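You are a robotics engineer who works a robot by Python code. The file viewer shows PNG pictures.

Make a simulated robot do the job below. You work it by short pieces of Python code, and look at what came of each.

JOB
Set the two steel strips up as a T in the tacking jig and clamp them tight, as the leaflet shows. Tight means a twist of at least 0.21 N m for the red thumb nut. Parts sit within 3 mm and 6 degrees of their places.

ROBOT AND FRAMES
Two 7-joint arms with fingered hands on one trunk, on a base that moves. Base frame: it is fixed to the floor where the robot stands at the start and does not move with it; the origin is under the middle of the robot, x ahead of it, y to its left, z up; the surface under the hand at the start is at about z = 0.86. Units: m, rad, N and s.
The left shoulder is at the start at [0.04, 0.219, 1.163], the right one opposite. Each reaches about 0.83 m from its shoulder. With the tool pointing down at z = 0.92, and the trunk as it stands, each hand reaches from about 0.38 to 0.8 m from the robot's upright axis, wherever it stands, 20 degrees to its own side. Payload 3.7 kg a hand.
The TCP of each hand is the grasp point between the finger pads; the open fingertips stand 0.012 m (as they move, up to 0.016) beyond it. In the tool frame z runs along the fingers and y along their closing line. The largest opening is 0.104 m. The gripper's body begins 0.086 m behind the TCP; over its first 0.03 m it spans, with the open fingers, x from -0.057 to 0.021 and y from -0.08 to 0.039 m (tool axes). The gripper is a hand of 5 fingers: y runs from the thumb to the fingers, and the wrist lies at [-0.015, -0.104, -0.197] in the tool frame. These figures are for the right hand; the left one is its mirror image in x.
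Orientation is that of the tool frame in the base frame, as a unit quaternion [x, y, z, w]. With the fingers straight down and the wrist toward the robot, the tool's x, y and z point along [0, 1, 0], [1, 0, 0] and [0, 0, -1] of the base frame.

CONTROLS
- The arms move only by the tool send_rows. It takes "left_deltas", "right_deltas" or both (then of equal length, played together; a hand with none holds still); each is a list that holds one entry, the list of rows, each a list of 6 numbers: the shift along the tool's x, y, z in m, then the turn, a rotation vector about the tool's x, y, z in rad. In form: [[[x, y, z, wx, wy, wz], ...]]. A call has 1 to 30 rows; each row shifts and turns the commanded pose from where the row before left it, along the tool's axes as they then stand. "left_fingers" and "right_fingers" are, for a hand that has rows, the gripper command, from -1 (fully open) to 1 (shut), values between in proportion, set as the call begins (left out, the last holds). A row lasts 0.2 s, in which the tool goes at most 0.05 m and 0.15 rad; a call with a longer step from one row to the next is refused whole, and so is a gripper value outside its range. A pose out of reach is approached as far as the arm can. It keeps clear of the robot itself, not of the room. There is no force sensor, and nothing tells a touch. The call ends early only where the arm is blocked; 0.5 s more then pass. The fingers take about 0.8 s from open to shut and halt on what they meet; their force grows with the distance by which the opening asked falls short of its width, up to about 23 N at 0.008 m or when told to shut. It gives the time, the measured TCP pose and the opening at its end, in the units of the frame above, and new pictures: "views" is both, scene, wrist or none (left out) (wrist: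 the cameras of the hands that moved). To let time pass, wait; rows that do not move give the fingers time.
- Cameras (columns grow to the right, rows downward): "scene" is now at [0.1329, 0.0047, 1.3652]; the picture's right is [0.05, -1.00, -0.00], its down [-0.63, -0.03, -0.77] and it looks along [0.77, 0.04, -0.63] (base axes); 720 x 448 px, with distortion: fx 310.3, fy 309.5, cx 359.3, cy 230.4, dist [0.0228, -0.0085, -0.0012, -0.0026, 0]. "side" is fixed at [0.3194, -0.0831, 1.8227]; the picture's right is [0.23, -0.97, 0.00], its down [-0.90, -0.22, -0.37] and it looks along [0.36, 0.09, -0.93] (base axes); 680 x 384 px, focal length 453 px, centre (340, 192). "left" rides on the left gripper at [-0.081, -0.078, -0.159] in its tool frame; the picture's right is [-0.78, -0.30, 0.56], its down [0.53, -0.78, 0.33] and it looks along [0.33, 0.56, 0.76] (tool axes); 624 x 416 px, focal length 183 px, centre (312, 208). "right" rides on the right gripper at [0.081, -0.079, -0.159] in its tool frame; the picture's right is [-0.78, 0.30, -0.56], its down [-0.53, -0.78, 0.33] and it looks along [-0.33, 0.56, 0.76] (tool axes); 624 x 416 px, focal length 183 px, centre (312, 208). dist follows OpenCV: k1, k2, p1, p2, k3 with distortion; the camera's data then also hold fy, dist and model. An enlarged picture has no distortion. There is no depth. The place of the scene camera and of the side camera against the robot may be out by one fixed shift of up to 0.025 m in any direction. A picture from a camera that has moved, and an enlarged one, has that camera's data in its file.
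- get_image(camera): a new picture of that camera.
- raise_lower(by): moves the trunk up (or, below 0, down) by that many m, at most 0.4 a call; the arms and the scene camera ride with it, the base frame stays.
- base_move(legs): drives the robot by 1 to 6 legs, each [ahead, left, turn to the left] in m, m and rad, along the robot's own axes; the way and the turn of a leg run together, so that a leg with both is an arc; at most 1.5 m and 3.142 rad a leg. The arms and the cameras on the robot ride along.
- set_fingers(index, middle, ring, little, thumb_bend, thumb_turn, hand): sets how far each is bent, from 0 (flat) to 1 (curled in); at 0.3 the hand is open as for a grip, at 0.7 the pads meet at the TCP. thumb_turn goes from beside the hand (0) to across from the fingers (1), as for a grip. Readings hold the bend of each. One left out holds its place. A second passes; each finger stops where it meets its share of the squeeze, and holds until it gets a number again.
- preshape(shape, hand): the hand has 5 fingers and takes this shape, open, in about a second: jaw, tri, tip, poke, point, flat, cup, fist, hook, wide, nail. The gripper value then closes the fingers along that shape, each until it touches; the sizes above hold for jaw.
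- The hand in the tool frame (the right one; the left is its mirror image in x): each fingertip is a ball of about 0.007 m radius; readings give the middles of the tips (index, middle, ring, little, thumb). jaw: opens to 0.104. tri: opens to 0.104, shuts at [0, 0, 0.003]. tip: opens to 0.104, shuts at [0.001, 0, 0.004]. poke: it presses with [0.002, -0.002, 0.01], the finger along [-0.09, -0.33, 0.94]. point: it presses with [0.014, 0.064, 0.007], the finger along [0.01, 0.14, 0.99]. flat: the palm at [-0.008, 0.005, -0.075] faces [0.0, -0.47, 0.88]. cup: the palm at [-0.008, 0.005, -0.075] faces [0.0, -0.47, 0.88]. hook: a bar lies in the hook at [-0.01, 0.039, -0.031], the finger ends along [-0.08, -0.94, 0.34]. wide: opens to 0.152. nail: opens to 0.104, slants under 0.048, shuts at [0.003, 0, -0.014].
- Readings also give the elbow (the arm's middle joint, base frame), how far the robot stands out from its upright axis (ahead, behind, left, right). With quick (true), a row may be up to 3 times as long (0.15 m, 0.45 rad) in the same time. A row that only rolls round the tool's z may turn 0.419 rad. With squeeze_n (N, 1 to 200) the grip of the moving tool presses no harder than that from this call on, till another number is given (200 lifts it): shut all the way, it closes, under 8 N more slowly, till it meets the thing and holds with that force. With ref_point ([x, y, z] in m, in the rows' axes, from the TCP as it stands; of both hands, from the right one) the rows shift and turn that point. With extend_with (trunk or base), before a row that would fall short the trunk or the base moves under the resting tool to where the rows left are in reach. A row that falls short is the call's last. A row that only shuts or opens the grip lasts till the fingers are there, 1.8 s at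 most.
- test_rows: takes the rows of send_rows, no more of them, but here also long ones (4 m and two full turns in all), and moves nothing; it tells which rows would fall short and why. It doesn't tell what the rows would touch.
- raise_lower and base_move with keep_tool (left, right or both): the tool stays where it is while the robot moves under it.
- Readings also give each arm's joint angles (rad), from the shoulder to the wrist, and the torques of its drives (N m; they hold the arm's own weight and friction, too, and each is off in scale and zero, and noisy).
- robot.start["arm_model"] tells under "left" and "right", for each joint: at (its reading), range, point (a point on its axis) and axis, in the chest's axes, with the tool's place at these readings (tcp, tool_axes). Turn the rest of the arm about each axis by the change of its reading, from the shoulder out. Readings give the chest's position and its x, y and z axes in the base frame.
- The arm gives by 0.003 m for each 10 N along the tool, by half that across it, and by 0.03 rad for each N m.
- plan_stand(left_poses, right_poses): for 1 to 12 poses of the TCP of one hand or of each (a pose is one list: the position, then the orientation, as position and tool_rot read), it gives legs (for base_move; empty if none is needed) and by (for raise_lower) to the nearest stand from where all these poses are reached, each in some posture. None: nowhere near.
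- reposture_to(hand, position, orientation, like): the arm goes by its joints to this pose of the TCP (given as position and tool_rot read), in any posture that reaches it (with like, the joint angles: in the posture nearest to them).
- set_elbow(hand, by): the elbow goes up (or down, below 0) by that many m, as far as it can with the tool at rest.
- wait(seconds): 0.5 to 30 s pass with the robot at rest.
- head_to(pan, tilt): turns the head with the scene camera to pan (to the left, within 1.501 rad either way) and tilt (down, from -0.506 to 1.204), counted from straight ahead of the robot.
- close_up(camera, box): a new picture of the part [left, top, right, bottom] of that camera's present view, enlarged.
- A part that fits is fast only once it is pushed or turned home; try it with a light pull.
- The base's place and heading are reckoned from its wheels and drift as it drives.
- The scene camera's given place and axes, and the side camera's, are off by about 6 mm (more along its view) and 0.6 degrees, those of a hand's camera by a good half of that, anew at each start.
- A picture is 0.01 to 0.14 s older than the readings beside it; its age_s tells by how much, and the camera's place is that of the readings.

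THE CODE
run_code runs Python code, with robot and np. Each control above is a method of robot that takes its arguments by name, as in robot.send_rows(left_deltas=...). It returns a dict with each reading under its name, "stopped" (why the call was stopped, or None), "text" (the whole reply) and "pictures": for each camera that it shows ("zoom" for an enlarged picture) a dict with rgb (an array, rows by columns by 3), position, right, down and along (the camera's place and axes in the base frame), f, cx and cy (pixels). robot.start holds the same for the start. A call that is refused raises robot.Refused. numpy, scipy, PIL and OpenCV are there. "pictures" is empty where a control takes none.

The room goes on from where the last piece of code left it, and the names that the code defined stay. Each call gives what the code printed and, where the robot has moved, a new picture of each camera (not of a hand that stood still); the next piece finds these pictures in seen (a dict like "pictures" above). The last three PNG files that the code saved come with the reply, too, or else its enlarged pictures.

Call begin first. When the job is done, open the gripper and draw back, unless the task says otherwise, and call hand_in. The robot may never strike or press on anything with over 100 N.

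Request:
begin()

```text
The code runs in /workdir/runs/start0.
t: 0.0
left_position: [0.5378, 0.244, 0.9799]
left_tool_rot: [0.707, 0.707, -0.001, -0.001]
left_grip_width: 0.1037
left_shape: jaw
left_bend: [0.3, 0.3, 0.3, 0.3, 0.3, 0.97]
left_fingertips: [[-0.0056, 0.058, 0.0033], [0.0111, 0.0593, 0.0041], [0.0277, 0.0599, 0.0002], [0.043, 0.0573, -0.0187], [0.0001, -0.0591, 0.0021]]
left_joint angles: [0.717, 0.264, -0.08, 1.883, 0.284, -1.92, 0.164]
left_joint torques: [11.88, 1.68, 2.1, 3.99, 0.02, 0.74, 0.05]
left_elbow: [0.2532, 0.302, 0.9435]
right_position: [0.5544, -0.209, 1.1124]
right_tool_rot: [0.707, 0.707, 0.0, -0.001]
right_grip_width: 0.1035
right_shape: jaw
right_bend: [0.3, 0.3, 0.3, 0.3, 0.3, 0.97]
right_fingertips: [[0.0061, 0.0586, 0.0039], [-0.0108, 0.0586, 0.0049], [-0.0282, 0.0589, 0.0007], [-0.0428, 0.0575, -0.0192], [0.0005, -0.0588, 0.0026]]
right_joint angles: [1.438, 0.691, -0.873, 1.702, -2.131, 1.756, -2.395]
right_joint torques: [11.02, -0.43, 5.11, 0.49, -0.82, -0.66, 0.07]
right_elbow: [0.2921, -0.4081, 1.141]
trunk travel left (down, up): [-0.4, 0.071]
robot x, y, heading: [-0.0012, 0.0008, -0.005]
stands out: [0.63, 0.343, 0.36, 0.489]
chest position: [0.0033, -0.0003, 1.1618]
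chest axes: [[1.0, 0.0, -0.0026], [0.0, 1.0, 0.0003], [0.0026, -0.0003, 1.0]]
head pan, tilt: [0.045, 0.684]
at 0 s; pictures: scene, right, left, side
```

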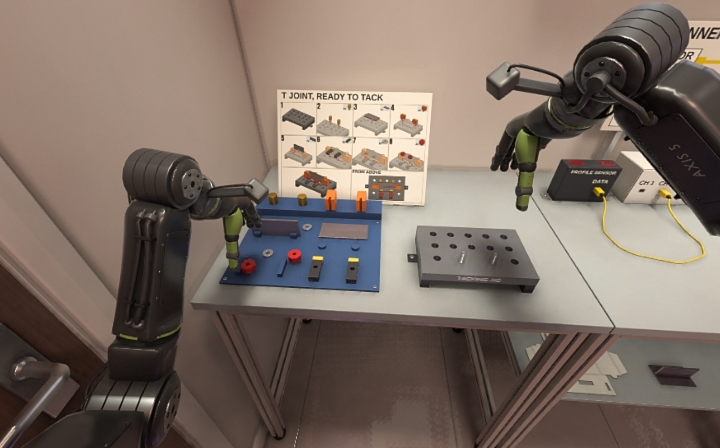

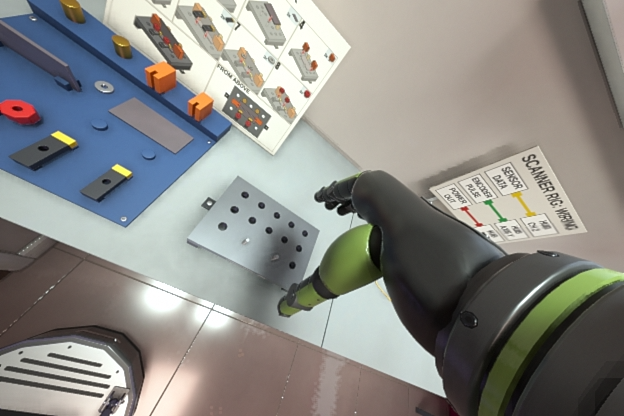

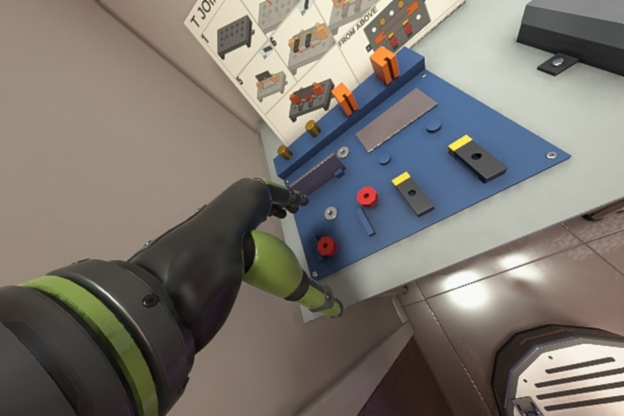

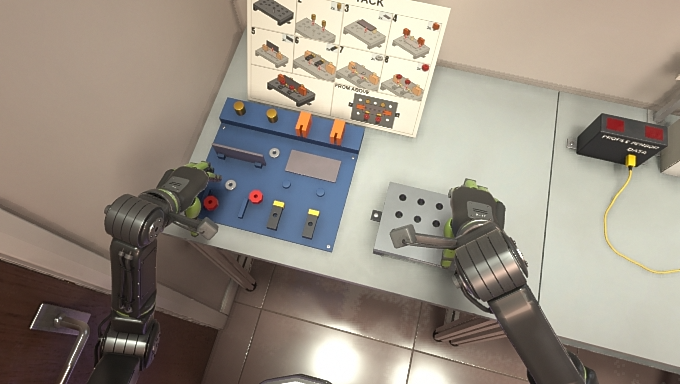

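```python
from PIL import Image
import cv2
def save(p,name,scale=1):
    im=Image.fromarray(np.asarray(p['rgb']).astype(np.uint8))
    if scale!=1: im=im.resize((int(im.width*scale),int(im.height*scale)),Image.LANCZOS)
    im.save(name)
r=robot.close_up(camera='scene',box=[270,85,440,210]); p=r['pictures']['zoom']; print(p['rgb'].shape, {k:v for k,v in p.items() if k!='rgb'}); save(p,'a.png')
r=robot.close_up(camera='side',box=[235,0,455,140]); p=r['pictures']['zoom']; save(p,'b.png')
r=robot.close_up(camera='side',box=[185,90,375,260]); p=r['pictures']['zoom']; save(p,'c.png')
print(robot.start.keys()); print(robot.start['arm_model'])
```

```text
(450, 720, 3) {'position': array([0.1329, 0.0047, 1.3652]), 'right': array([ 4.610e-02, -9.989e-01, -4.000e-04]), 'down': array([-0.6331, -0.0289, -0.7735]), 'along': array([ 0.7727,  0.0359, -0.6338]), 'f': 1121.4, 'cx': 374.8, 'cy': 523.4, 'age_s': 0.027}
dict_keys(['stopped', 'text', 't', 'left_position', 'left_tool_rot', 'left_grip_width', 'left_shape', 'left_bend', 'left_fingertips', 'left_joint angles', 'left_joint torques', 'left_elbow', 'right_position', 'right_tool_rot', 'right_grip_width', 'right_shape', 'right_bend', 'right_fingertips', 'right_joint angles', 'right_joint torques', 'right_elbow', 'trunk travel left (down, up)', 'robot x, y, heading', 'stands out', 'chest position', 'chest axes', 'head pan, tilt', 'pictures', 'arm_model'])
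{'left': {'at': [0.71785, 0.26302, -0.08063, 1.88269, 0.28484, -1.92039, 0.16458], 'range': [[-1.15192, 2.96706], [-0.40143, 2.56563], [-2.56563, 2.56563], [0.03491, 2.51327], [-2.86234, 2.86234], [-2.00713, 2.00713], [-3.00197, 3.00197]], 'point': [[0.037, 0.1509, 0.0006], [0.037, 0.2195, 0.0006], [0.0976, 0.2442, -0.0684], [0.2543, 0.3003, -0.2167], [0.3208, 0.2904, -0.1485], [0.4265, 0.2598, 0.0175], [0.4597, 0.2598, -0.0263]], 'axis': [[0.0, -1.0, 0.0003], [0.7515, 0.0002, 0.6598], [-0.6371, -0.2598, 0.7257], [0.1105, -0.9625, -0.2476], [-0.5306, 0.1535, -0.8336], [-0.1302, -0.9865, -0.0988], [-0.6051, 0.0001, 0.7961]], 'slides': [False, False, False, False, False, False, False], 'tcp': [0.5317, 0.2448, -0.1793], 'tool_axes': [[-0.0002, 1.0, -0.0003], [1.0, 0.0002, 0.0042], [0.0042, -0.0003, -1.0]]}, 'right': {'at': [1.4378, 0.69028, -0.87214, 1.70187, -2.13122, 1.7558, -2.39372], 'range': [[-1.15192, 2.96706], [-0.40143, 2.56563], [-2.56563, 2.56563], [0.03491, 2.51327], [-2.86234, 2.86234], [-2.00713, 2.00713], [-3.00197, 3.00197]], 'point': [[0.037, -0.1503, 0.0007], [0.037, -0.2188, 0.0007], [0.1097, -0.2794, -0.0088], [0.2908, -0.409, -0.0195], [0.3508, -0.3575, 0.0346], [0.4428, -0.2243, 0.1506], [0.4761, -0.2243, 0.1068]], 'axis': [[0.0, -1.0, 0.0003], [-0.1299, -0.0003, -0.9915], [0.7645, -0.6368, -0.1], [-0.3066, -0.4957, 0.8125], [0.4623, 0.6686, 0.5824], [-0.5417, 0.733, -0.4115], [0.605, 0.0, -0.7963]], 'slides': [False, False, False, False, False, False, False], 'tcp': [0.548, -0.2093, -0.0463], 'tool_axes': [[-0.0002, 1.0, -0.0001], [1.0, 0.0002, 0.0039], [0.0039, -0.0001, -1.0]]}}
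at 0 s; pictures: a.png, b.png, c.png
```

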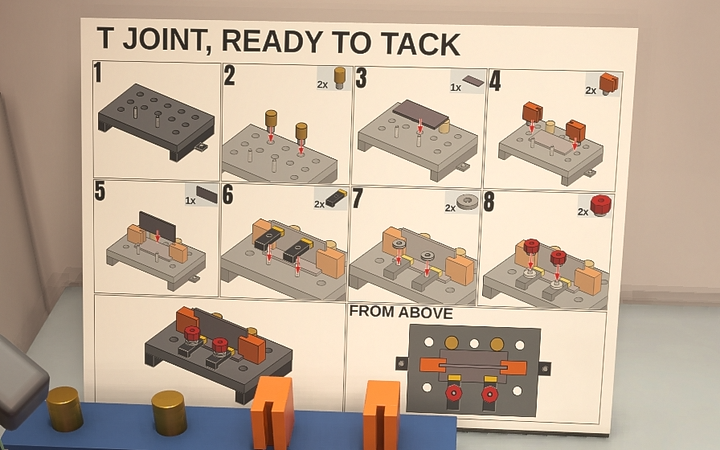

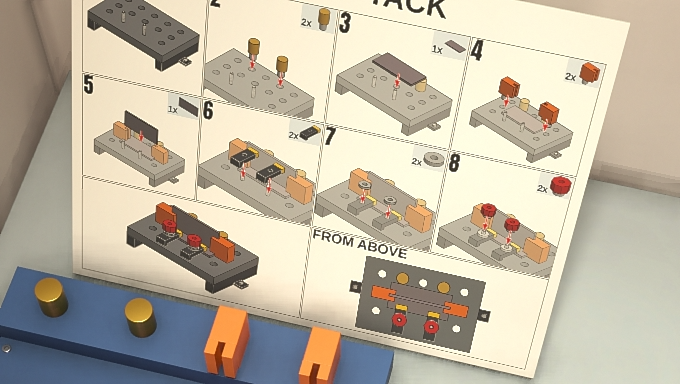

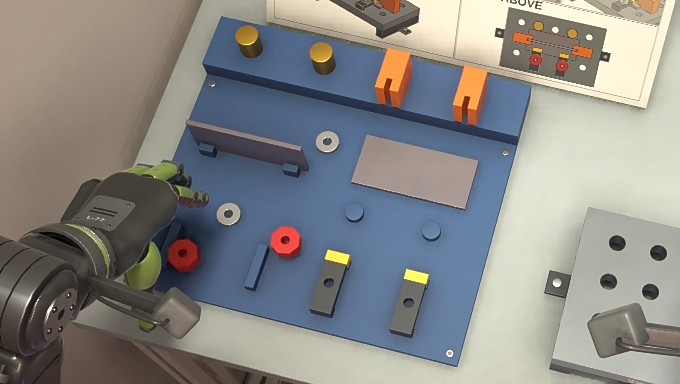

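```python
def zoom(cam,box,name=None):
    r=robot.close_up(camera=cam,box=[int(round(b)) for b in box]); p=r['pictures']['zoom']
    if name: save(p,name)
    return p
zoom('scene',[276,98,358,138],'a.png')
zoom('scene',[352,98,434,138],'b.png')
zoom('scene',[276,132,358,172],'c.png')
```

```text
at 0 s; pictures: a.png, b.png, c.png
```

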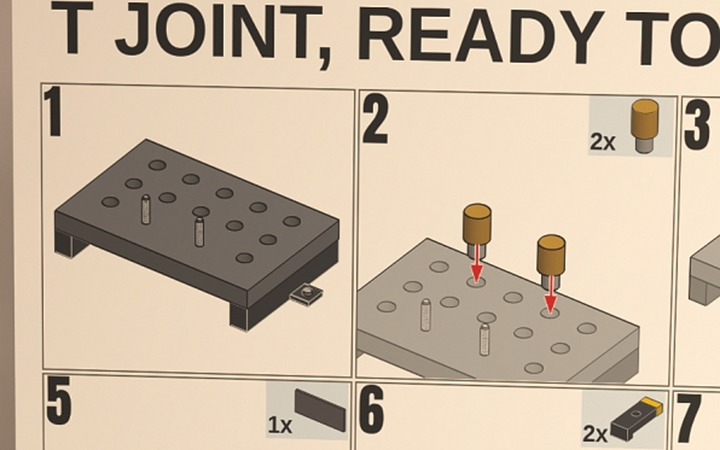

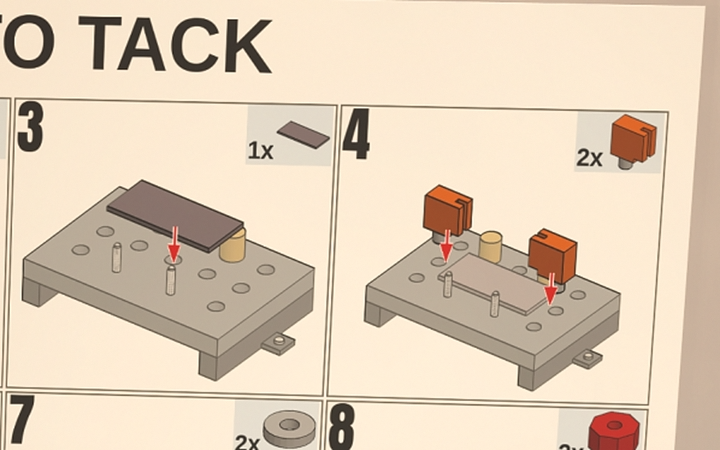

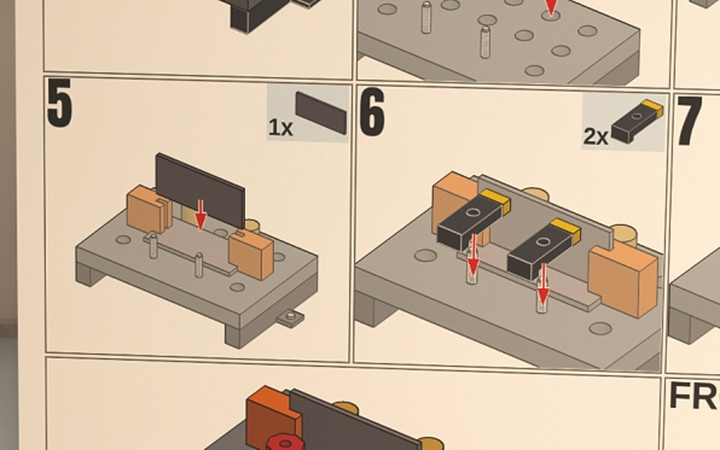

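```python
zoom('scene',[352,132,434,172],'a.png')
zoom('scene',[352,165,430,207],'b.png')
zoom('scene',[280,165,356,205],'c.png')
```

```text
at 0 s; pictures: a.png, b.png, c.png
```

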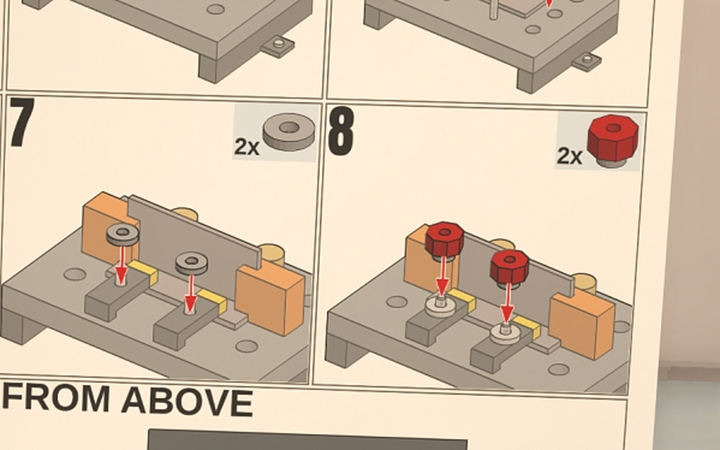

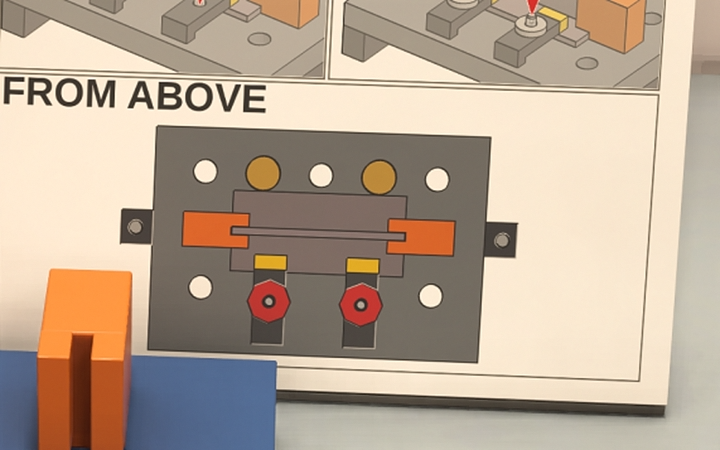

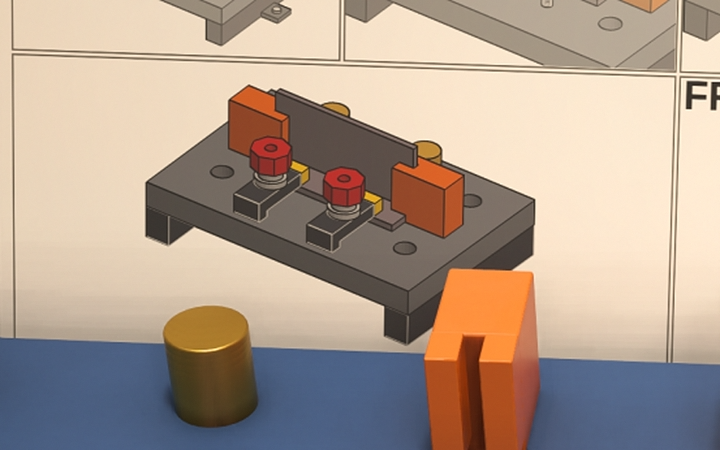

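```python
zoom('scene',[402,215,548,305],'a.png')
zoom('scene',[215,185,390,295],'b.png')
zoom('scene',[290,185,390,250],'c.png')
```

```text
at 0 s; pictures: a.png, b.png, c.png
```

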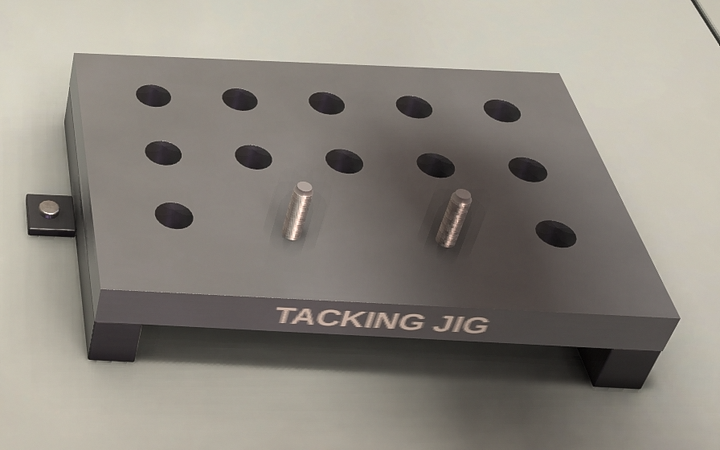

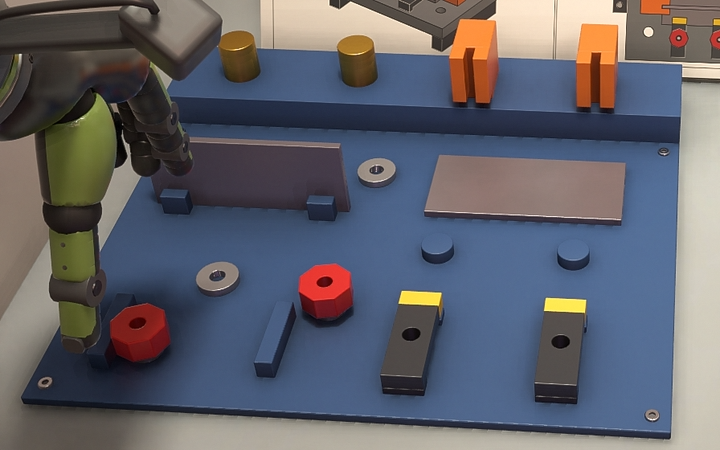

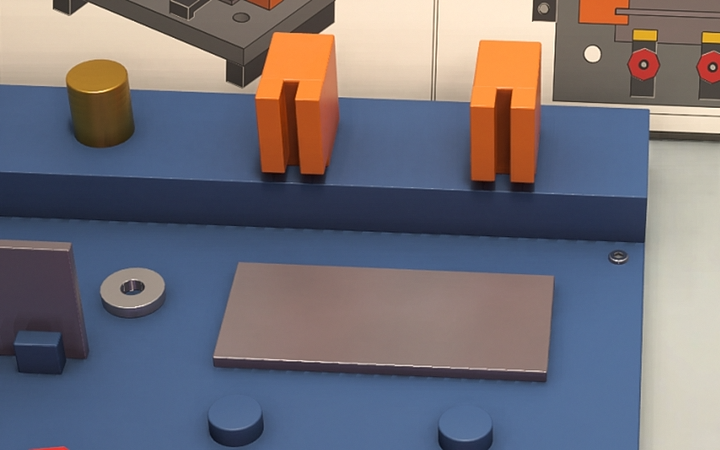

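```python
from scipy.spatial.transform import Rotation as Rot
np.set_printoptions(precision=4,suppress=True,linewidth=150)
def ray(p,u,v):
    d=np.array(p['along'])+np.array(p['right'])*(u-p['cx'])/p['f']+np.array(p['down'])*(v-p['cy'])/p['f']
    return np.array(p['position']),d/np.linalg.norm(d)
def onz(p,u,v,z):
    o,d=ray(p,u,v); return o+d*(z-o[2])/d[2]
def proj(p,X):
    X=np.asarray(X)-np.array(p['position'])
    z=X@np.array(p['along']); return np.stack([p['cx']+p['f']*(X@np.array(p['right']))/z,p['cy']+p['f']*(X@np.array(p['down']))/z],-1)
def tri(obs):
    A=np.zeros((3,3));b=np.zeros(3);rs=[]
    for p,u,v in obs:
        o,d=ray(p,u,v);M=np.eye(3)-np.outer(d,d);A+=M;b+=M@o;rs.append((o,M))
    X=np.linalg.solve(A,b)
    return X,[round(float(np.linalg.norm(M@(X-o))),4) for o,M in rs]
ps=zoom('scene',[215,185,390,295]); pd=zoom('side',[185,90,375,260]); pj=zoom('scene',[402,215,548,305])
pairs={'pin1':((237,40),(246,35)),'pin2':((356,45),(320,51)),'washerA':((377,169),(327,140)),'washerB':((217,275),(228,213)),'nutA':((325,282),(286,240)),'nutB':((138,322),(182,254)),'clampA':((411,334),(329,282)),'clampB':((561,341),(408,302)),'screwBR':((652,414),(449,353)),'screwTR':((663,151),(505,152)),'stripTL':((440,155),(367,135)),'stripBR':((622,219),(466,207)),'disc1':((437,245),(354,211))}
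for k,(a,b) in pairs.items(): print(k,*tri([(ps,*a),(pd,*b)]))
print(tri([(pj,49,207),(pd,556,283)]),tri([(pj,153,96),(pd,617,243)]),tri([(pj,163,153),(pd,608,281)]))
print(robot.start['pictures']['left'].keys())
```

```text
pin1 [0.8268 0.2754 0.9122] [0.0064, 0.0064]
pin2 [0.8265 0.1962 0.9109] [0.0061, 0.0061]
washerA [0.7487 0.1723 0.8695] [0.0054, 0.0054]
washerB [0.647  0.2458 0.8705] [0.0053, 0.0053]
nutA [0.6267 0.1764 0.8874] [0.0044, 0.0044]
nutB [0.5892 0.2684 0.8901] [0.0056, 0.0056]
clampA [0.5965 0.1249 0.8807] [0.0042, 0.0042]
clampB [0.5937 0.0451 0.8824] [0.0041, 0.0041]
screwBR [ 0.5569 -0.0038  0.8702] [0.0036, 0.0036]
screwTR [ 0.7786 -0.0088  0.867 ] [0.0039, 0.0039]
stripTL [0.7632 0.1338 0.8707] [0.0048, 0.0048]
stripBR [0.7085 0.0157 0.8689] [0.0039, 0.0039]
disc1 [0.6775 0.1235 0.8713] [0.0046, 0.0046]
(array([ 0.6496, -0.0886,  0.8699]), [0.0032, 0.0032]) (array([ 0.691, -0.137,  0.904]), [0.003, 0.003]) (array([ 0.6509, -0.1358,  0.9043]), [0.0031, 0.0031])
dict_keys(['position', 'right', 'down', 'along', 'f', 'cx', 'cy', 'age_s', 'rgb'])
at 0 s; pictures: 014_zoom.png, 015_zoom.png, 016_zoom.png
```

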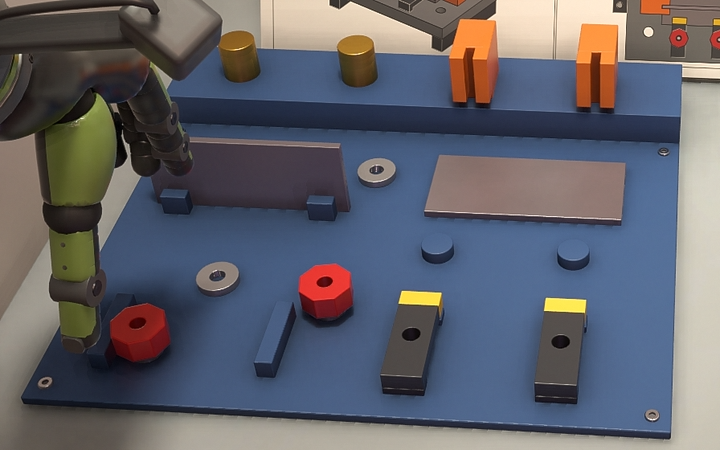

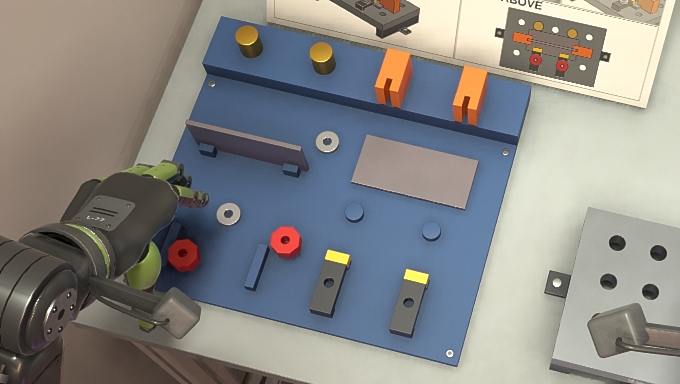

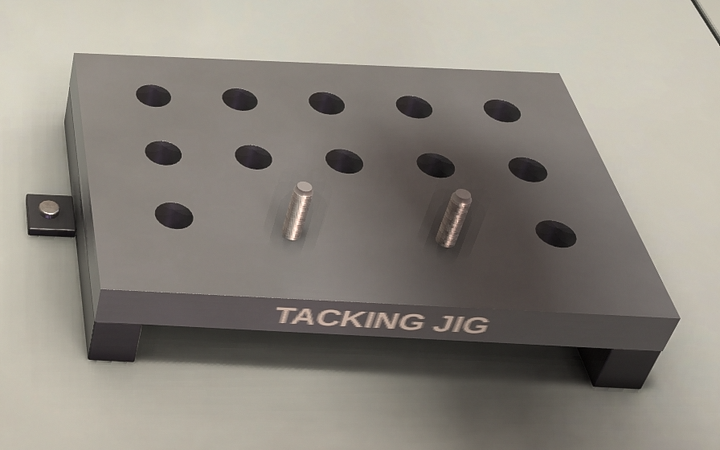

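```python
import time, pickle
S=dict(robot.start)
def upd(r):
    global S
    for k,v in r.items():
        if k not in('pictures','text'): S[k]=v
    if r.get('stopped'): print('STOPPED:',r['stopped'])
    return r
def pose(h): return np.array(S[h+'_position'],float),Rot.from_quat(S[h+'_tool_rot']).as_matrix()
R0=np.array([[0,1,0],[1,0,0],[0,0,-1.]]).T
def Rz(a): return Rot.from_euler('z',a,degrees=True).as_matrix()
def Rx(a): return Rot.from_euler('x',a,degrees=True).as_matrix()
def Ry(a): return Rot.from_euler('y',a,degrees=True).as_matrix()
def RD(yaw=0): return Rz(yaw)@R0
def mkrows(p0,Ra,wps,step=0.04,astep=0.13):
    rows=[];p=p0.copy();R=Ra.copy()
    for p1,R1 in wps:
        p1=np.array(p1,float); R1=R if R1 is None else R1
        rv=Rot.from_matrix(R.T@R1).as_rotvec()
        n=max(1,int(np.ceil(max(np.linalg.norm(p1-p)/step,np.linalg.norm(rv)/astep))))
        dp=(p1-p)/n; dR=Rot.from_rotvec(rv/n).as_matrix()
        for i in range(n):
            rows.append([float(x) for x in np.r_[R.T@dp,rv/n]]); R=R@dR; p=p+dp
    return rows
def send(h,rows,**kw):
    r=None
    if 'fingers' in kw: kw[h+'_fingers']=kw.pop('fingers')
    for i in range(0,len(rows),30):
        r=upd(robot.send_rows(**{h+'_deltas':[rows[i:i+30]]},**kw))
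        if r.get('stopped'): break
    return r
def go(h,p1,R1=None,step=0.04,astep=0.13,via=(),**kw):
    p,R=pose(h)
    return send(h,mkrows(p,R,list(via)+[(p1,R1)],step,astep),**kw)
def rel(h,d,step=0.04,**kw):
    p,R=pose(h); return go(h,p+np.array(d,float),R,step=step,**kw)
def st(h):
    p,R=pose(h); e=Rot.from_matrix(R@R0.T).as_euler('xyz',degrees=True)
    print(h,'p',p,'rpy',e.round(2),'w',S[h+'_grip_width'],'q',np.round(S[h+'_joint angles'],2),'elb',S[h+'_elbow'],'t',S['t'])
def test(h,wps):
    p,R=pose(h); rows=mkrows(p,R,wps,0.2,0.5)
    r=robot.test_rows(**{h+'_deltas':[rows]}); return r['text']
r=go('left',[0.52,0.22,1.06],RD()); print(r['text']); st('left')
r=upd(robot.head_to(pan=0.7,tilt=0.7)); save(r['pictures']['scene'],'a.png')
r=upd(robot.head_to(pan=0.0,tilt=1.15)); save(r['pictures']['scene'],'b.png')
r=upd(robot.head_to(pan=0.0,tilt=0.75))
```

```text
STOPPED: stopped in row 3 (left hand): the arm was blocked; the commanded pose is now the measured one
t: 1.1
left_position: [0.5271, 0.2291, 1.0205]
left_tool_rot: [0.708, 0.706, 0.0, -0.001]
left_grip_width: 0.1035
left_shape: jaw
left_bend: [0.3, 0.3, 0.3, 0.3, 0.3, 0.97]
left_fingertips: [[-0.0056, 0.058, 0.0033], [0.0111, 0.0593, 0.0041], [0.0277, 0.0599, 0.0002], [0.043, 0.0573, -0.0187], [0.0001, -0.0591, 0.0021]]
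left_joint angles: [0.826, 0.316, -0.166, 1.916, 0.377, -2.018, 0.283]
left_joint torques: [13.62, 3.33, 2.84, 2.89, -0.05, 0.74, 0.04]
left_elbow: [0.2766, 0.3178, 0.973]
right_position: [0.5545, -0.2119, 1.1119]
right_tool_rot: [0.707, 0.707, 0.0, -0.002]
right_grip_width: 0.1035
right_shape: jaw
right_bend: [0.3, 0.3, 0.3, 0.3, 0.3, 0.97]
right_fingertips: [[0.0061, 0.0586, 0.0039], [-0.0108, 0.0586, 0.0049], [-0.0282, 0.0589, 0.0007], [-0.0428, 0.0575, -0.0192], [0.0005, -0.0588, 0.0026]]
right_joint angles: [1.436, 0.691, -0.873, 1.702, -2.131, 1.756, -2.395]
right_joint torques: [10.46, -0.4, 5.21, 0.35, -0.88, -0.73, 0.08]
right_elbow: [0.2923, -0.4088, 1.1409]
left joints allow a turn about the tool's z of: [3.142, -2.618]
trunk travel left (down, up): [-0.4, 0.071]
robot x, y, heading: [-0.0012, 0.0007, -0.005]
stands out: [0.63, 0.343, 0.378, 0.49]
chest position: [0.0032, -0.0005, 1.1632]
chest axes: [[1.0, 0.0, -0.0027], [0.0001, 1.0, 0.0014], [0.0027, -0.0014, 1.0]]
head pan, tilt: [0.045, 0.684]
stopped in row 3 (left hand): the arm was blocked; the commanded pose is now the measured one
left p [0.5271 0.2291 1.0205] rpy [ 0.08  0.08 -0.16] w 0.1035 q [ 0.83  0.32 -0.17  1.92  0.38 -2.02  0.28] elb [0.2766, 0.3178, 0.973] t 1.1
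at 5 s; pictures: scene, left, side, a.png, b.png
```

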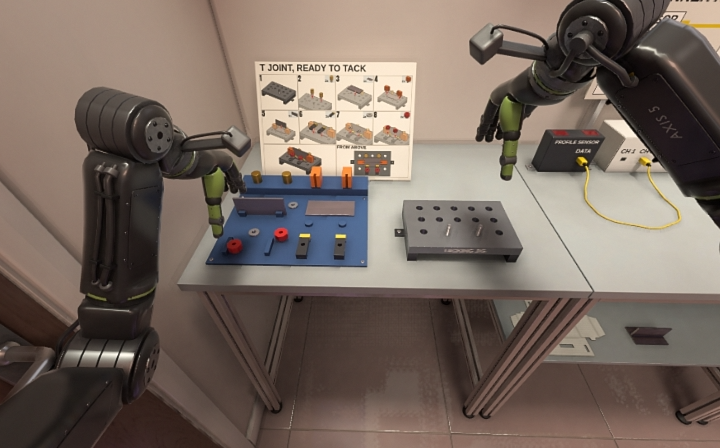

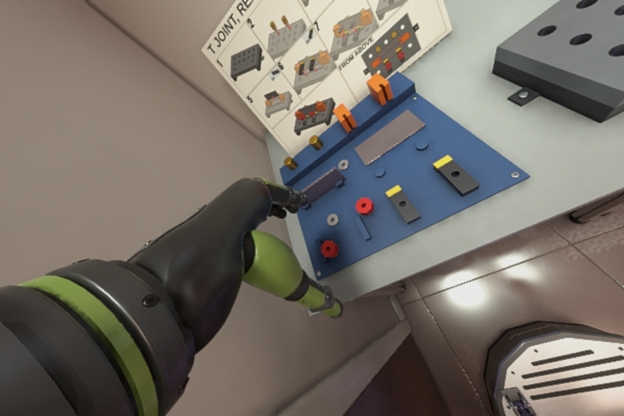

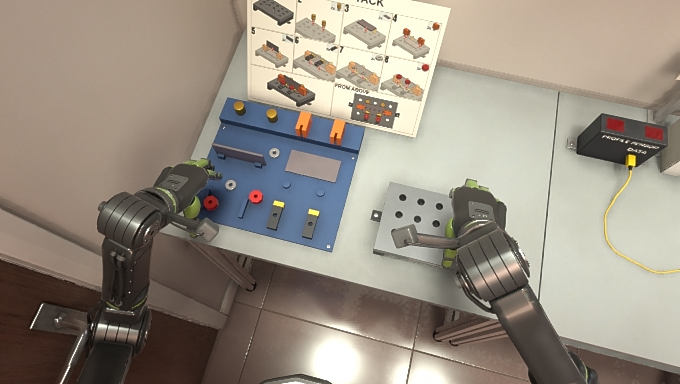

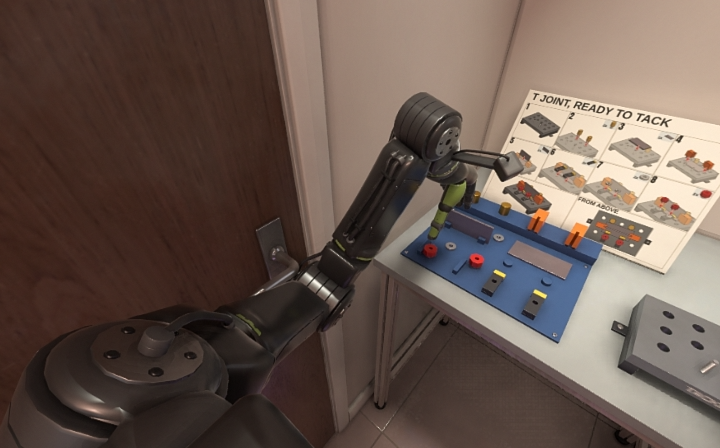

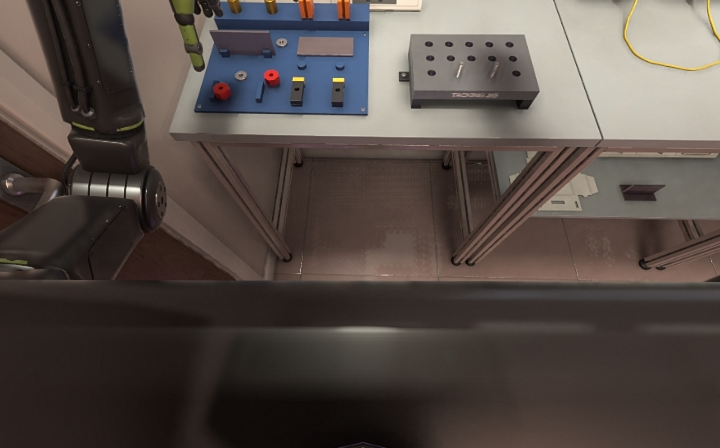

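```python
pa=zoom('side',[20,280,170,384],'a.png')
r=upd(robot.head_to(pan=0.8,tilt=0.9)); save(r['pictures']['scene'],'c.png')
pb=zoom('scene',[230,100,430,260],'b.png'); print(r['text'])
```

```text
t: 6.8
left_position: [0.5271, 0.2291, 1.0204]
left_tool_rot: [0.708, 0.706, 0.0, -0.001]
left_grip_width: 0.1035
left_shape: jaw
left_bend: [0.3, 0.3, 0.3, 0.3, 0.3, 0.97]
left_fingertips: [[-0.0056, 0.058, 0.0033], [0.0111, 0.0593, 0.0041], [0.0277, 0.0599, 0.0002], [0.043, 0.0573, -0.0187], [0.0001, -0.0591, 0.0021]]
left_joint angles: [0.824, 0.318, -0.164, 1.918, 0.377, -2.018, 0.283]
left_joint torques: [11.85, 3.7, 2.98, 3.35, -0.09, 0.72, 0.07]
left_elbow: [0.2746, 0.3141, 0.9753]
right_position: [0.5547, -0.212, 1.1117]
right_tool_rot: [0.707, 0.707, 0.0, -0.002]
right_grip_width: 0.1035
right_shape: jaw
right_bend: [0.3, 0.3, 0.3, 0.3, 0.3, 0.97]
right_fingertips: [[0.0061, 0.0586, 0.0039], [-0.0108, 0.0586, 0.0049], [-0.0282, 0.0589, 0.0007], [-0.0428, 0.0575, -0.0192], [0.0005, -0.0588, 0.0026]]
right_joint angles: [1.438, 0.691, -0.873, 1.702, -2.131, 1.756, -2.395]
right_joint torques: [10.95, -0.15, 4.9, 0.75, -0.8, -0.59, 0.14]
right_elbow: [0.2921, -0.4082, 1.1443]
trunk travel left (down, up): [-0.4, 0.071]
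robot x, y, heading: [-0.0012, 0.0008, -0.005]
stands out: [0.63, 0.343, 0.378, 0.491]
chest position: [0.0035, -0.0009, 1.1633]
chest axes: [[1.0, 0.0, -0.003], [0.0, 1.0, 0.0018], [0.003, -0.0018, 1.0]]
head pan, tilt: [0.801, 0.901]
at 7 s; pictures: scene, side, a.png, c.png, b.png
```

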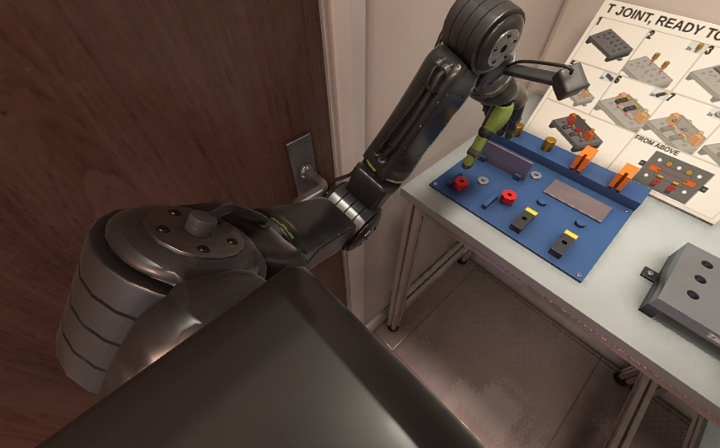

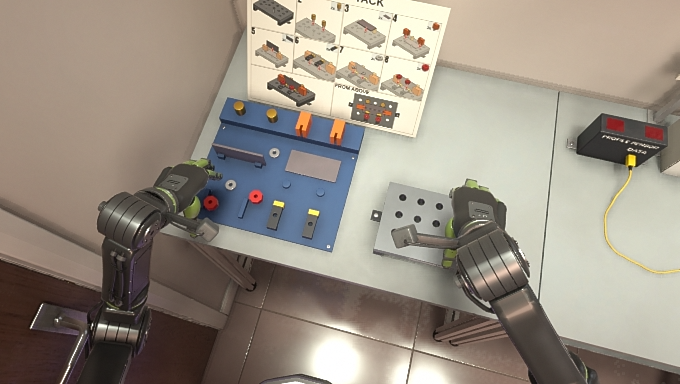

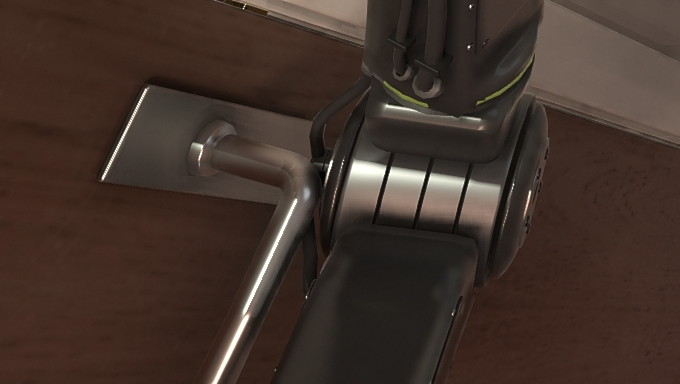

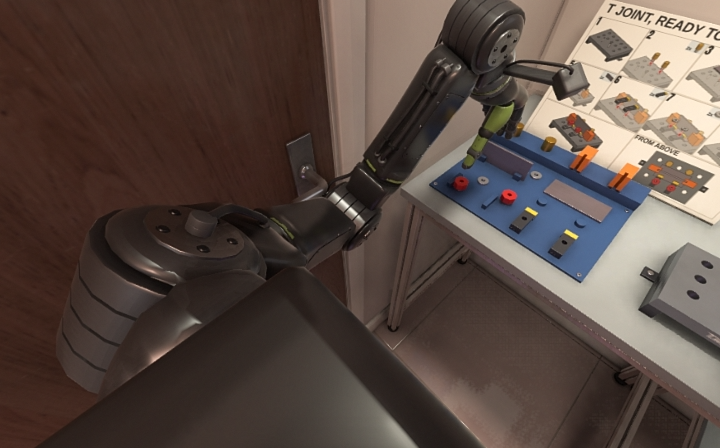

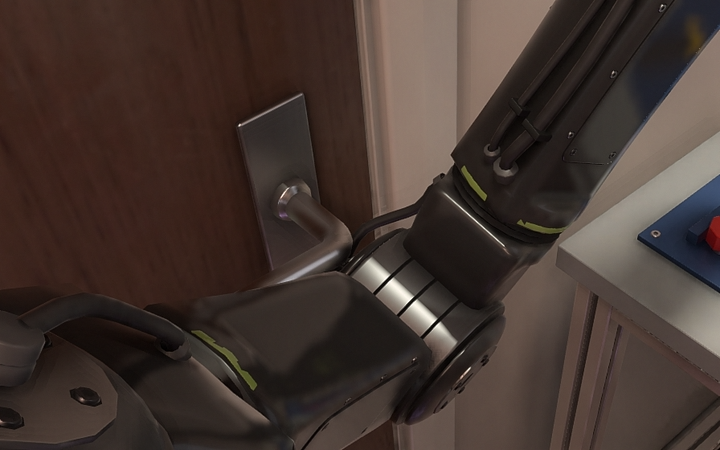

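```python
print('handle',tri([(pa,300,180),(pb,335,240)]))
print('plate',tri([(pa,147,85),(pb,302,93)]),tri([(pa,99,181),(pb,238,124)]))
r=upd(robot.base_move(legs=[[0,-0.13,0]])); print(r['text'])
r=upd(robot.head_to(pan=0.3,tilt=0.75))
```

```text
handle (array([0.2851, 0.3526, 1.0218]), [0.0026, 0.0026])
plate (array([0.31  , 0.4034, 1.0764]), [0.0044, 0.0044]) (array([0.2689, 0.4031, 1.0784]), [0.0047, 0.0047])
t: 8.6
left_position: [0.5251, 0.0945, 1.0191]
left_tool_rot: [0.707, 0.707, 0.0, -0.001]
left_grip_width: 0.1035
left_shape: jaw
left_bend: [0.3, 0.3, 0.3, 0.3, 0.3, 0.97]
left_fingertips: [[-0.0056, 0.058, 0.0033], [0.0111, 0.0593, 0.0041], [0.0277, 0.0599, 0.0002], [0.043, 0.0573, -0.0187], [0.0001, -0.0591, 0.0021]]
left_joint angles: [0.822, 0.316, -0.164, 1.916, 0.375, -2.016, 0.281]
left_joint torques: [12.29, 1.49, 2.73, 3.27, -0.1, 0.74, 0.03]
left_elbow: [0.272, 0.1809, 0.9733]
right_position: [0.5539, -0.3458, 1.112]
right_tool_rot: [0.707, 0.708, 0.0, -0.002]
right_grip_width: 0.1035
right_shape: jaw
right_bend: [0.3, 0.3, 0.3, 0.3, 0.3, 0.97]
right_fingertips: [[0.0061, 0.0586, 0.0039], [-0.0108, 0.0586, 0.0049], [-0.0282, 0.0589, 0.0007], [-0.0428, 0.0575, -0.0192], [0.0005, -0.0588, 0.0026]]
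right_joint angles: [1.436, 0.691, -0.873, 1.7, -2.131, 1.754, -2.395]
right_joint torques: [10.28, -0.7, 5.95, 0.34, -0.77, -0.73, 0.01]
right_elbow: [0.2945, -0.5425, 1.1394]
trunk travel left (down, up): [-0.4, 0.071]
robot x, y, heading: [-0.0021, -0.1352, 0.003]
stands out: [0.63, 0.343, 0.378, 0.49]
chest position: [0.0021, -0.1377, 1.1631]
chest axes: [[1.0, 0.0018, -0.0026], [-0.0018, 1.0, 0.0014], [0.0026, -0.0014, 1.0]]
head pan, tilt: [0.801, 0.901]
at 10 s; pictures: scene, right, left, side
```

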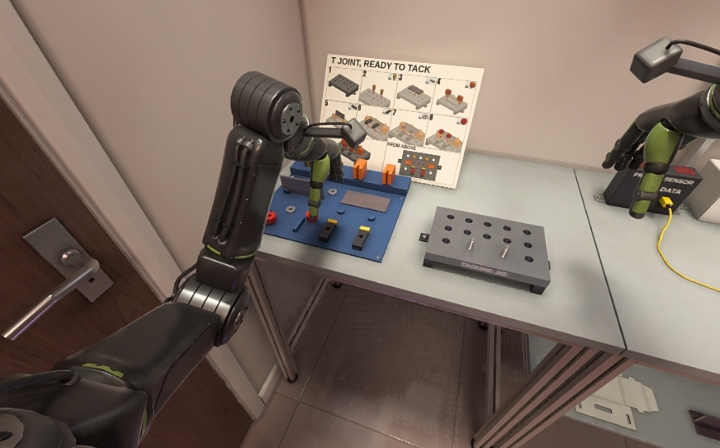

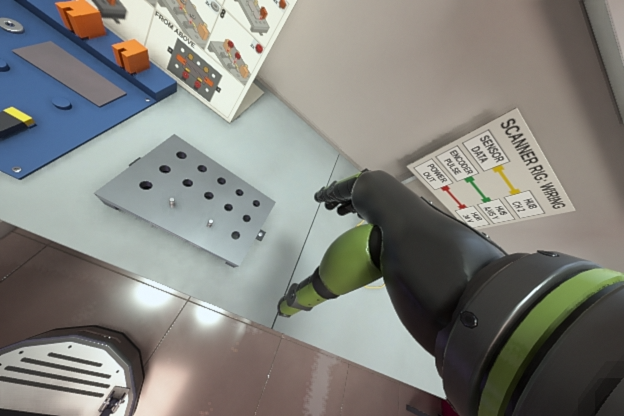

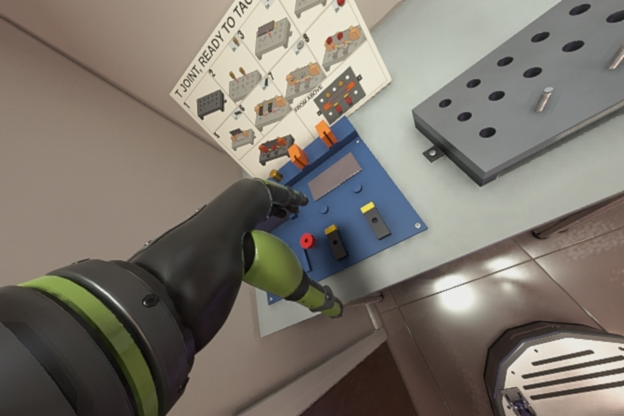

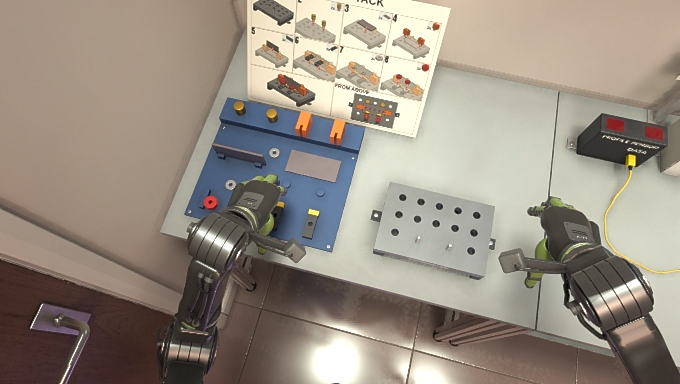

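```python
from scipy.optimize import least_squares
AM=robot.start['arm_model']
def fk(h,q):
    m=AM[h]; T=np.eye(4); pts=[];axs=[]
    for i in range(7):
        a=np.array(m['axis'][i]);a=a/np.linalg.norm(a);p=np.array(m['point'][i])
        pts.append(T[:3,:3]@p+T[:3,3]); axs.append(T[:3,:3]@a)
        R=Rot.from_rotvec(a*(q[i]-m['at'][i])).as_matrix(); Ti=np.eye(4);Ti[:3,:3]=R;Ti[:3,3]=p-R@p
        T=T@Ti
    return T[:3,:3]@np.array(m['tcp'])+T[:3,3], T[:3,:3]@np.array(m['tool_axes']).T, np.array(pts), np.array(axs)
def chest(): return np.array(S['chest position']),np.array(S['chest axes']).T
def ik(h,p,R,q0,C=None,elb=None,w=0.02,margin=0.05):
    c,Rc=C if C else chest()
    rg=np.array(AM[h]['range']); lo=rg[:,0]+margin;hi=rg[:,1]-margin
    q0=np.clip(q0,lo+1e-3,hi-1e-3)
    def f(q):
        pp,RR,pts,_=fk(h,q)
        e=[(c+Rc@pp-p)*10,Rot.from_matrix(R.T@Rc@RR).as_rotvec()*2,(q-q0)*w*0.1]
        if elb is not None: e.append((c+Rc@pts[3]-elb)*w*5)
        return np.concatenate(e)
    s=least_squares(f,q0,bounds=(lo,hi),max_nfev=60)
    pp,RR,pts,_=fk(h,s.x)
    return s.x,np.linalg.norm(c+Rc@pp-p)+0.2*np.linalg.norm(Rot.from_matrix(R.T@Rc@RR).as_rotvec()),c+Rc@pts[3]
c,Rc=chest(); pp,RR,pts,_=fk('left',S['left_joint angles']); print(c+Rc@pp,c+Rc@pts[3])
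T={'pin1':([0.827,0.275,0.90],[0,20,40]),'pin1up':([0.827,0.275,0.97],[0,20]),'blkL':([0.82,0.115,0.91],[-90,0,90]),'blkR':([0.82,0.035,0.91],[-90,0,90]),'upright':([0.72,0.25,0.90],[0]),'nutB':([0.59,0.27,0.885],[0,30]),'clampA':([0.59,0.125,0.875],[-90,90]),'clampB':([0.59,0.045,0.875],[-90,90]),'clampBup':([0.59,0.045,0.97],[-90,0,90]),'jigc':([0.65,-0.21,0.92],[0]),'jigcup':([0.65,-0.21,1.0],[0]),'holeR':([0.65,-0.29,0.95],[0,-90]),'studL':([0.61,-0.18,0.95],[-120,-90,0,45,90]),'studR':([0.61,-0.25,0.95],[-120,-90,0,45,90])}
t0=time.time()
for bx,by,cz in [(0.17,-0.10,1.23)]:
    C=(np.array([bx,by,cz]),np.eye(3)); print('stand',bx,by,cz)
    for k,(p,ys) in T.items():
        for y in ys:
            q,e,el=ik('left',np.array(p),RD(y),np.array([0.8,0.3,-0.1,1.5,0.3,-1.5,0.2]),C)
            print(k,y,'err %.3f'%e,q.round(2),el.round(2))
print(time.time()-t0)
```

```text
[0.5226 0.0966 1.0215] [0.2735 0.1798 0.9723]
stand 0.17 -0.1 1.23
pin1 0 err 0.000 [ 0.83  0.39 -0.08  0.96  0.43 -1.17 -0.17] [0.44 0.24 1.05]
pin1 20 err 0.000 [ 0.81  0.34 -0.11  1.03  0.16 -1.21  0.27] [0.44 0.22 1.04]
pin1 40 err 0.000 [ 0.85  0.28 -0.16  0.99 -0.08 -1.31  0.67] [0.45 0.21 1.04]
pin1up 0 err 0.000 [ 0.91  0.41 -0.08  1.06  0.43 -1.34 -0.14] [0.45 0.24 1.07]
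pin1up 20 err 0.000 [ 0.89  0.36 -0.11  1.12  0.17 -1.39  0.26] [0.45 0.23 1.06]
blkL -90 err 0.034 [ 1.33  0.2  -0.84  0.13  1.51 -1.42 -1.76] [0.51 0.17 1.17]
blkL 0 err 0.000 [ 0.77  0.18 -0.24  1.22  0.21 -1.3   0.17] [0.44 0.17 1.02]
blkL 90 err 0.009 [ 1.3  -0.2   0.37  0.13 -1.05 -1.53  1.78] [0.51 0.06 1.17]
blkR -90 err 0.028 [ 1.33  0.08 -0.89  0.13  1.53 -1.36 -1.66] [0.52 0.13 1.17]
blkR 0 err 0.000 [ 0.82  0.12 -0.44  1.19  0.18 -1.3   0.37] [0.45 0.15 1.03]
blkR 90 err 0.027 [ 1.3  -0.28 -0.3   0.13 -0.39 -1.59  1.91] [0.5  0.03 1.17]
upright 0 err 0.000 [ 0.44  0.45  0.01  1.6   0.45 -1.4   0.  ] [0.35 0.26 0.98]
nutB 0 err 0.000 [-0.01  0.47  0.28  2.03  0.55 -1.45 -0.02] [0.22 0.27 0.95]
nutB 30 err 0.000 [ 0.01  0.64 -0.    2.1   0.24 -1.54  0.76] [0.23 0.31 0.98]
clampA -90 err 0.000 [ 0.38  0.5  -0.14  1.66  1.21 -1.77 -1.2 ] [0.33 0.27 0.98]
clampA 90 err 0.000 [ 0.28 -0.31 -0.05  1.79 -1.03 -1.96  1.23] [0.31 0.02 0.95]
clampB -90 err 0.000 [ 0.41  0.37 -0.27  1.72  1.1  -1.73 -1.05] [0.34 0.23 0.97]
clampB 90 err 0.030 [ 0.23 -0.35 -0.24  1.73 -1.02 -1.96  1.42] [0.29 0.01 0.95]
clampBup -90 err 0.000 [ 0.57  0.37 -0.23  1.83  1.21 -1.91 -0.84] [0.38 0.23 0.99]
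clampBup 0 err 0.000 [ 0.41  0.33 -0.45  2.28  0.19 -1.92  0.59] [0.34 0.21 0.96]
clampBup 90 err 0.087 [ 0.24 -0.35 -0.31  1.96 -1.13 -1.96  1.22] [0.3  0.   0.95]
jigc 0 err 0.000 [ 0.88 -0.09 -1.15  1.49  0.19 -1.67  1.17] [0.46 0.07 1.04]
jigcup 0 err 0.000 [ 1.04 -0.11 -1.1   1.55  0.32 -1.82  1.16] [0.48 0.07 1.08]
holeR 0 err 0.000 [ 1.1  -0.31 -1.29  1.2   0.35 -1.61  1.3 ] [0.47 0.01 1.1 ]
holeR -90 err 0.000 [ 1.05 -0.23 -0.9   0.98  1.08 -1.31 -0.67] [0.48 0.03 1.09]
studL -120 err 0.000 [ 0.88 -0.11 -0.63  1.22  1.11 -1.8  -1.18] [0.46 0.07 1.04]
studL -90 err 0.000 [ 0.74 -0.04 -0.62  1.53  0.9  -1.64 -0.66] [0.43 0.1  1.01]
studL 0 err 0.000 [ 0.65 -0.13 -0.93  1.76 -0.08 -1.87  0.91] [0.41 0.06 0.99]
studL 45 err 0.054 [ 0.5  -0.35 -0.82  1.57 -0.58 -1.96  1.33] [ 0.36 -0.    0.98]
studL 90 err 0.160 [ 0.5  -0.35 -0.74  1.43 -0.49 -1.96  2.03] [ 0.36 -0.    0.98]
studR -120 err 0.000 [ 1.09 -0.16 -0.99  0.99  1.39 -1.52 -1.13] [0.49 0.05 1.1 ]
studR -90 err 0.000 [ 0.86 -0.12 -0.81  1.35  0.95 -1.47 -0.57] [0.45 0.07 1.04]
studR 0 err 0.000 [ 1.01 -0.17 -1.29  1.51  0.31 -1.77  1.34] [0.47 0.05 1.07]
studR 45 err 0.013 [ 1.31 -0.35 -1.57  1.17  0.81 -1.94  2.2 ] [ 0.49 -0.01  1.16]
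studR 90 err 0.066 [ 1.41 -0.35 -1.61  1.    1.28 -1.96  2.88] [ 0.49 -0.01  1.18]
3.0731732845306396
at 10 s; pictures: none, as the robot has not moved
```

```python
r=upd(robot.raise_lower(by=0.065)); 
r=upd(robot.base_move(legs=[[0.19,0,0]])); print(r['text'])
r=upd(robot.head_to(pan=0.15,tilt=0.9))
```

```text
t: 13.7
left_position: [0.7173, 0.0958, 1.0835]
left_tool_rot: [0.707, 0.707, 0.0, 0.0]
left_grip_width: 0.1035
left_shape: jaw
left_bend: [0.3, 0.3, 0.3, 0.3, 0.3, 0.97]
left_fingertips: [[-0.0056, 0.058, 0.0033], [0.0111, 0.0593, 0.0041], [0.0277, 0.0599, 0.0002], [0.043, 0.0573, -0.0187], [0.0001, -0.0591, 0.0021]]
left_joint angles: [0.826, 0.319, -0.166, 1.92, 0.38, -2.019, 0.286]
left_joint torques: [11.64, 1.95, 2.93, 3.63, 0.0, 0.61, 0.1]
left_elbow: [0.4666, 0.181, 1.0368]
right_position: [0.7463, -0.345, 1.1772]
right_tool_rot: [0.707, 0.708, -0.001, -0.002]
right_grip_width: 0.1035
right_shape: jaw
right_bend: [0.3, 0.3, 0.3, 0.3, 0.3, 0.97]
right_fingertips: [[0.0061, 0.0586, 0.0039], [-0.0108, 0.0586, 0.0049], [-0.0282, 0.0589, 0.0007], [-0.0428, 0.0575, -0.0192], [0.0005, -0.0588, 0.0026]]
right_joint angles: [1.438, 0.693, -0.871, 1.703, -2.129, 1.758, -2.395]
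right_joint torques: [10.52, 0.21, 5.64, 0.7, -0.68, -0.5, 0.13]
right_elbow: [0.4835, -0.546, 1.2056]
trunk travel left (down, up): [-0.465, 0.007]
robot x, y, heading: [0.191, -0.134, 0.001]
stands out: [0.631, 0.293, 0.38, 0.489]
chest position: [0.1948, -0.1356, 1.2266]
chest axes: [[1.0, 0.0014, -0.0036], [-0.0014, 1.0, 0.0002], [0.0036, -0.0002, 1.0]]
head pan, tilt: [0.3, 0.75]
at 15 s; pictures: scene, right, left, side
```

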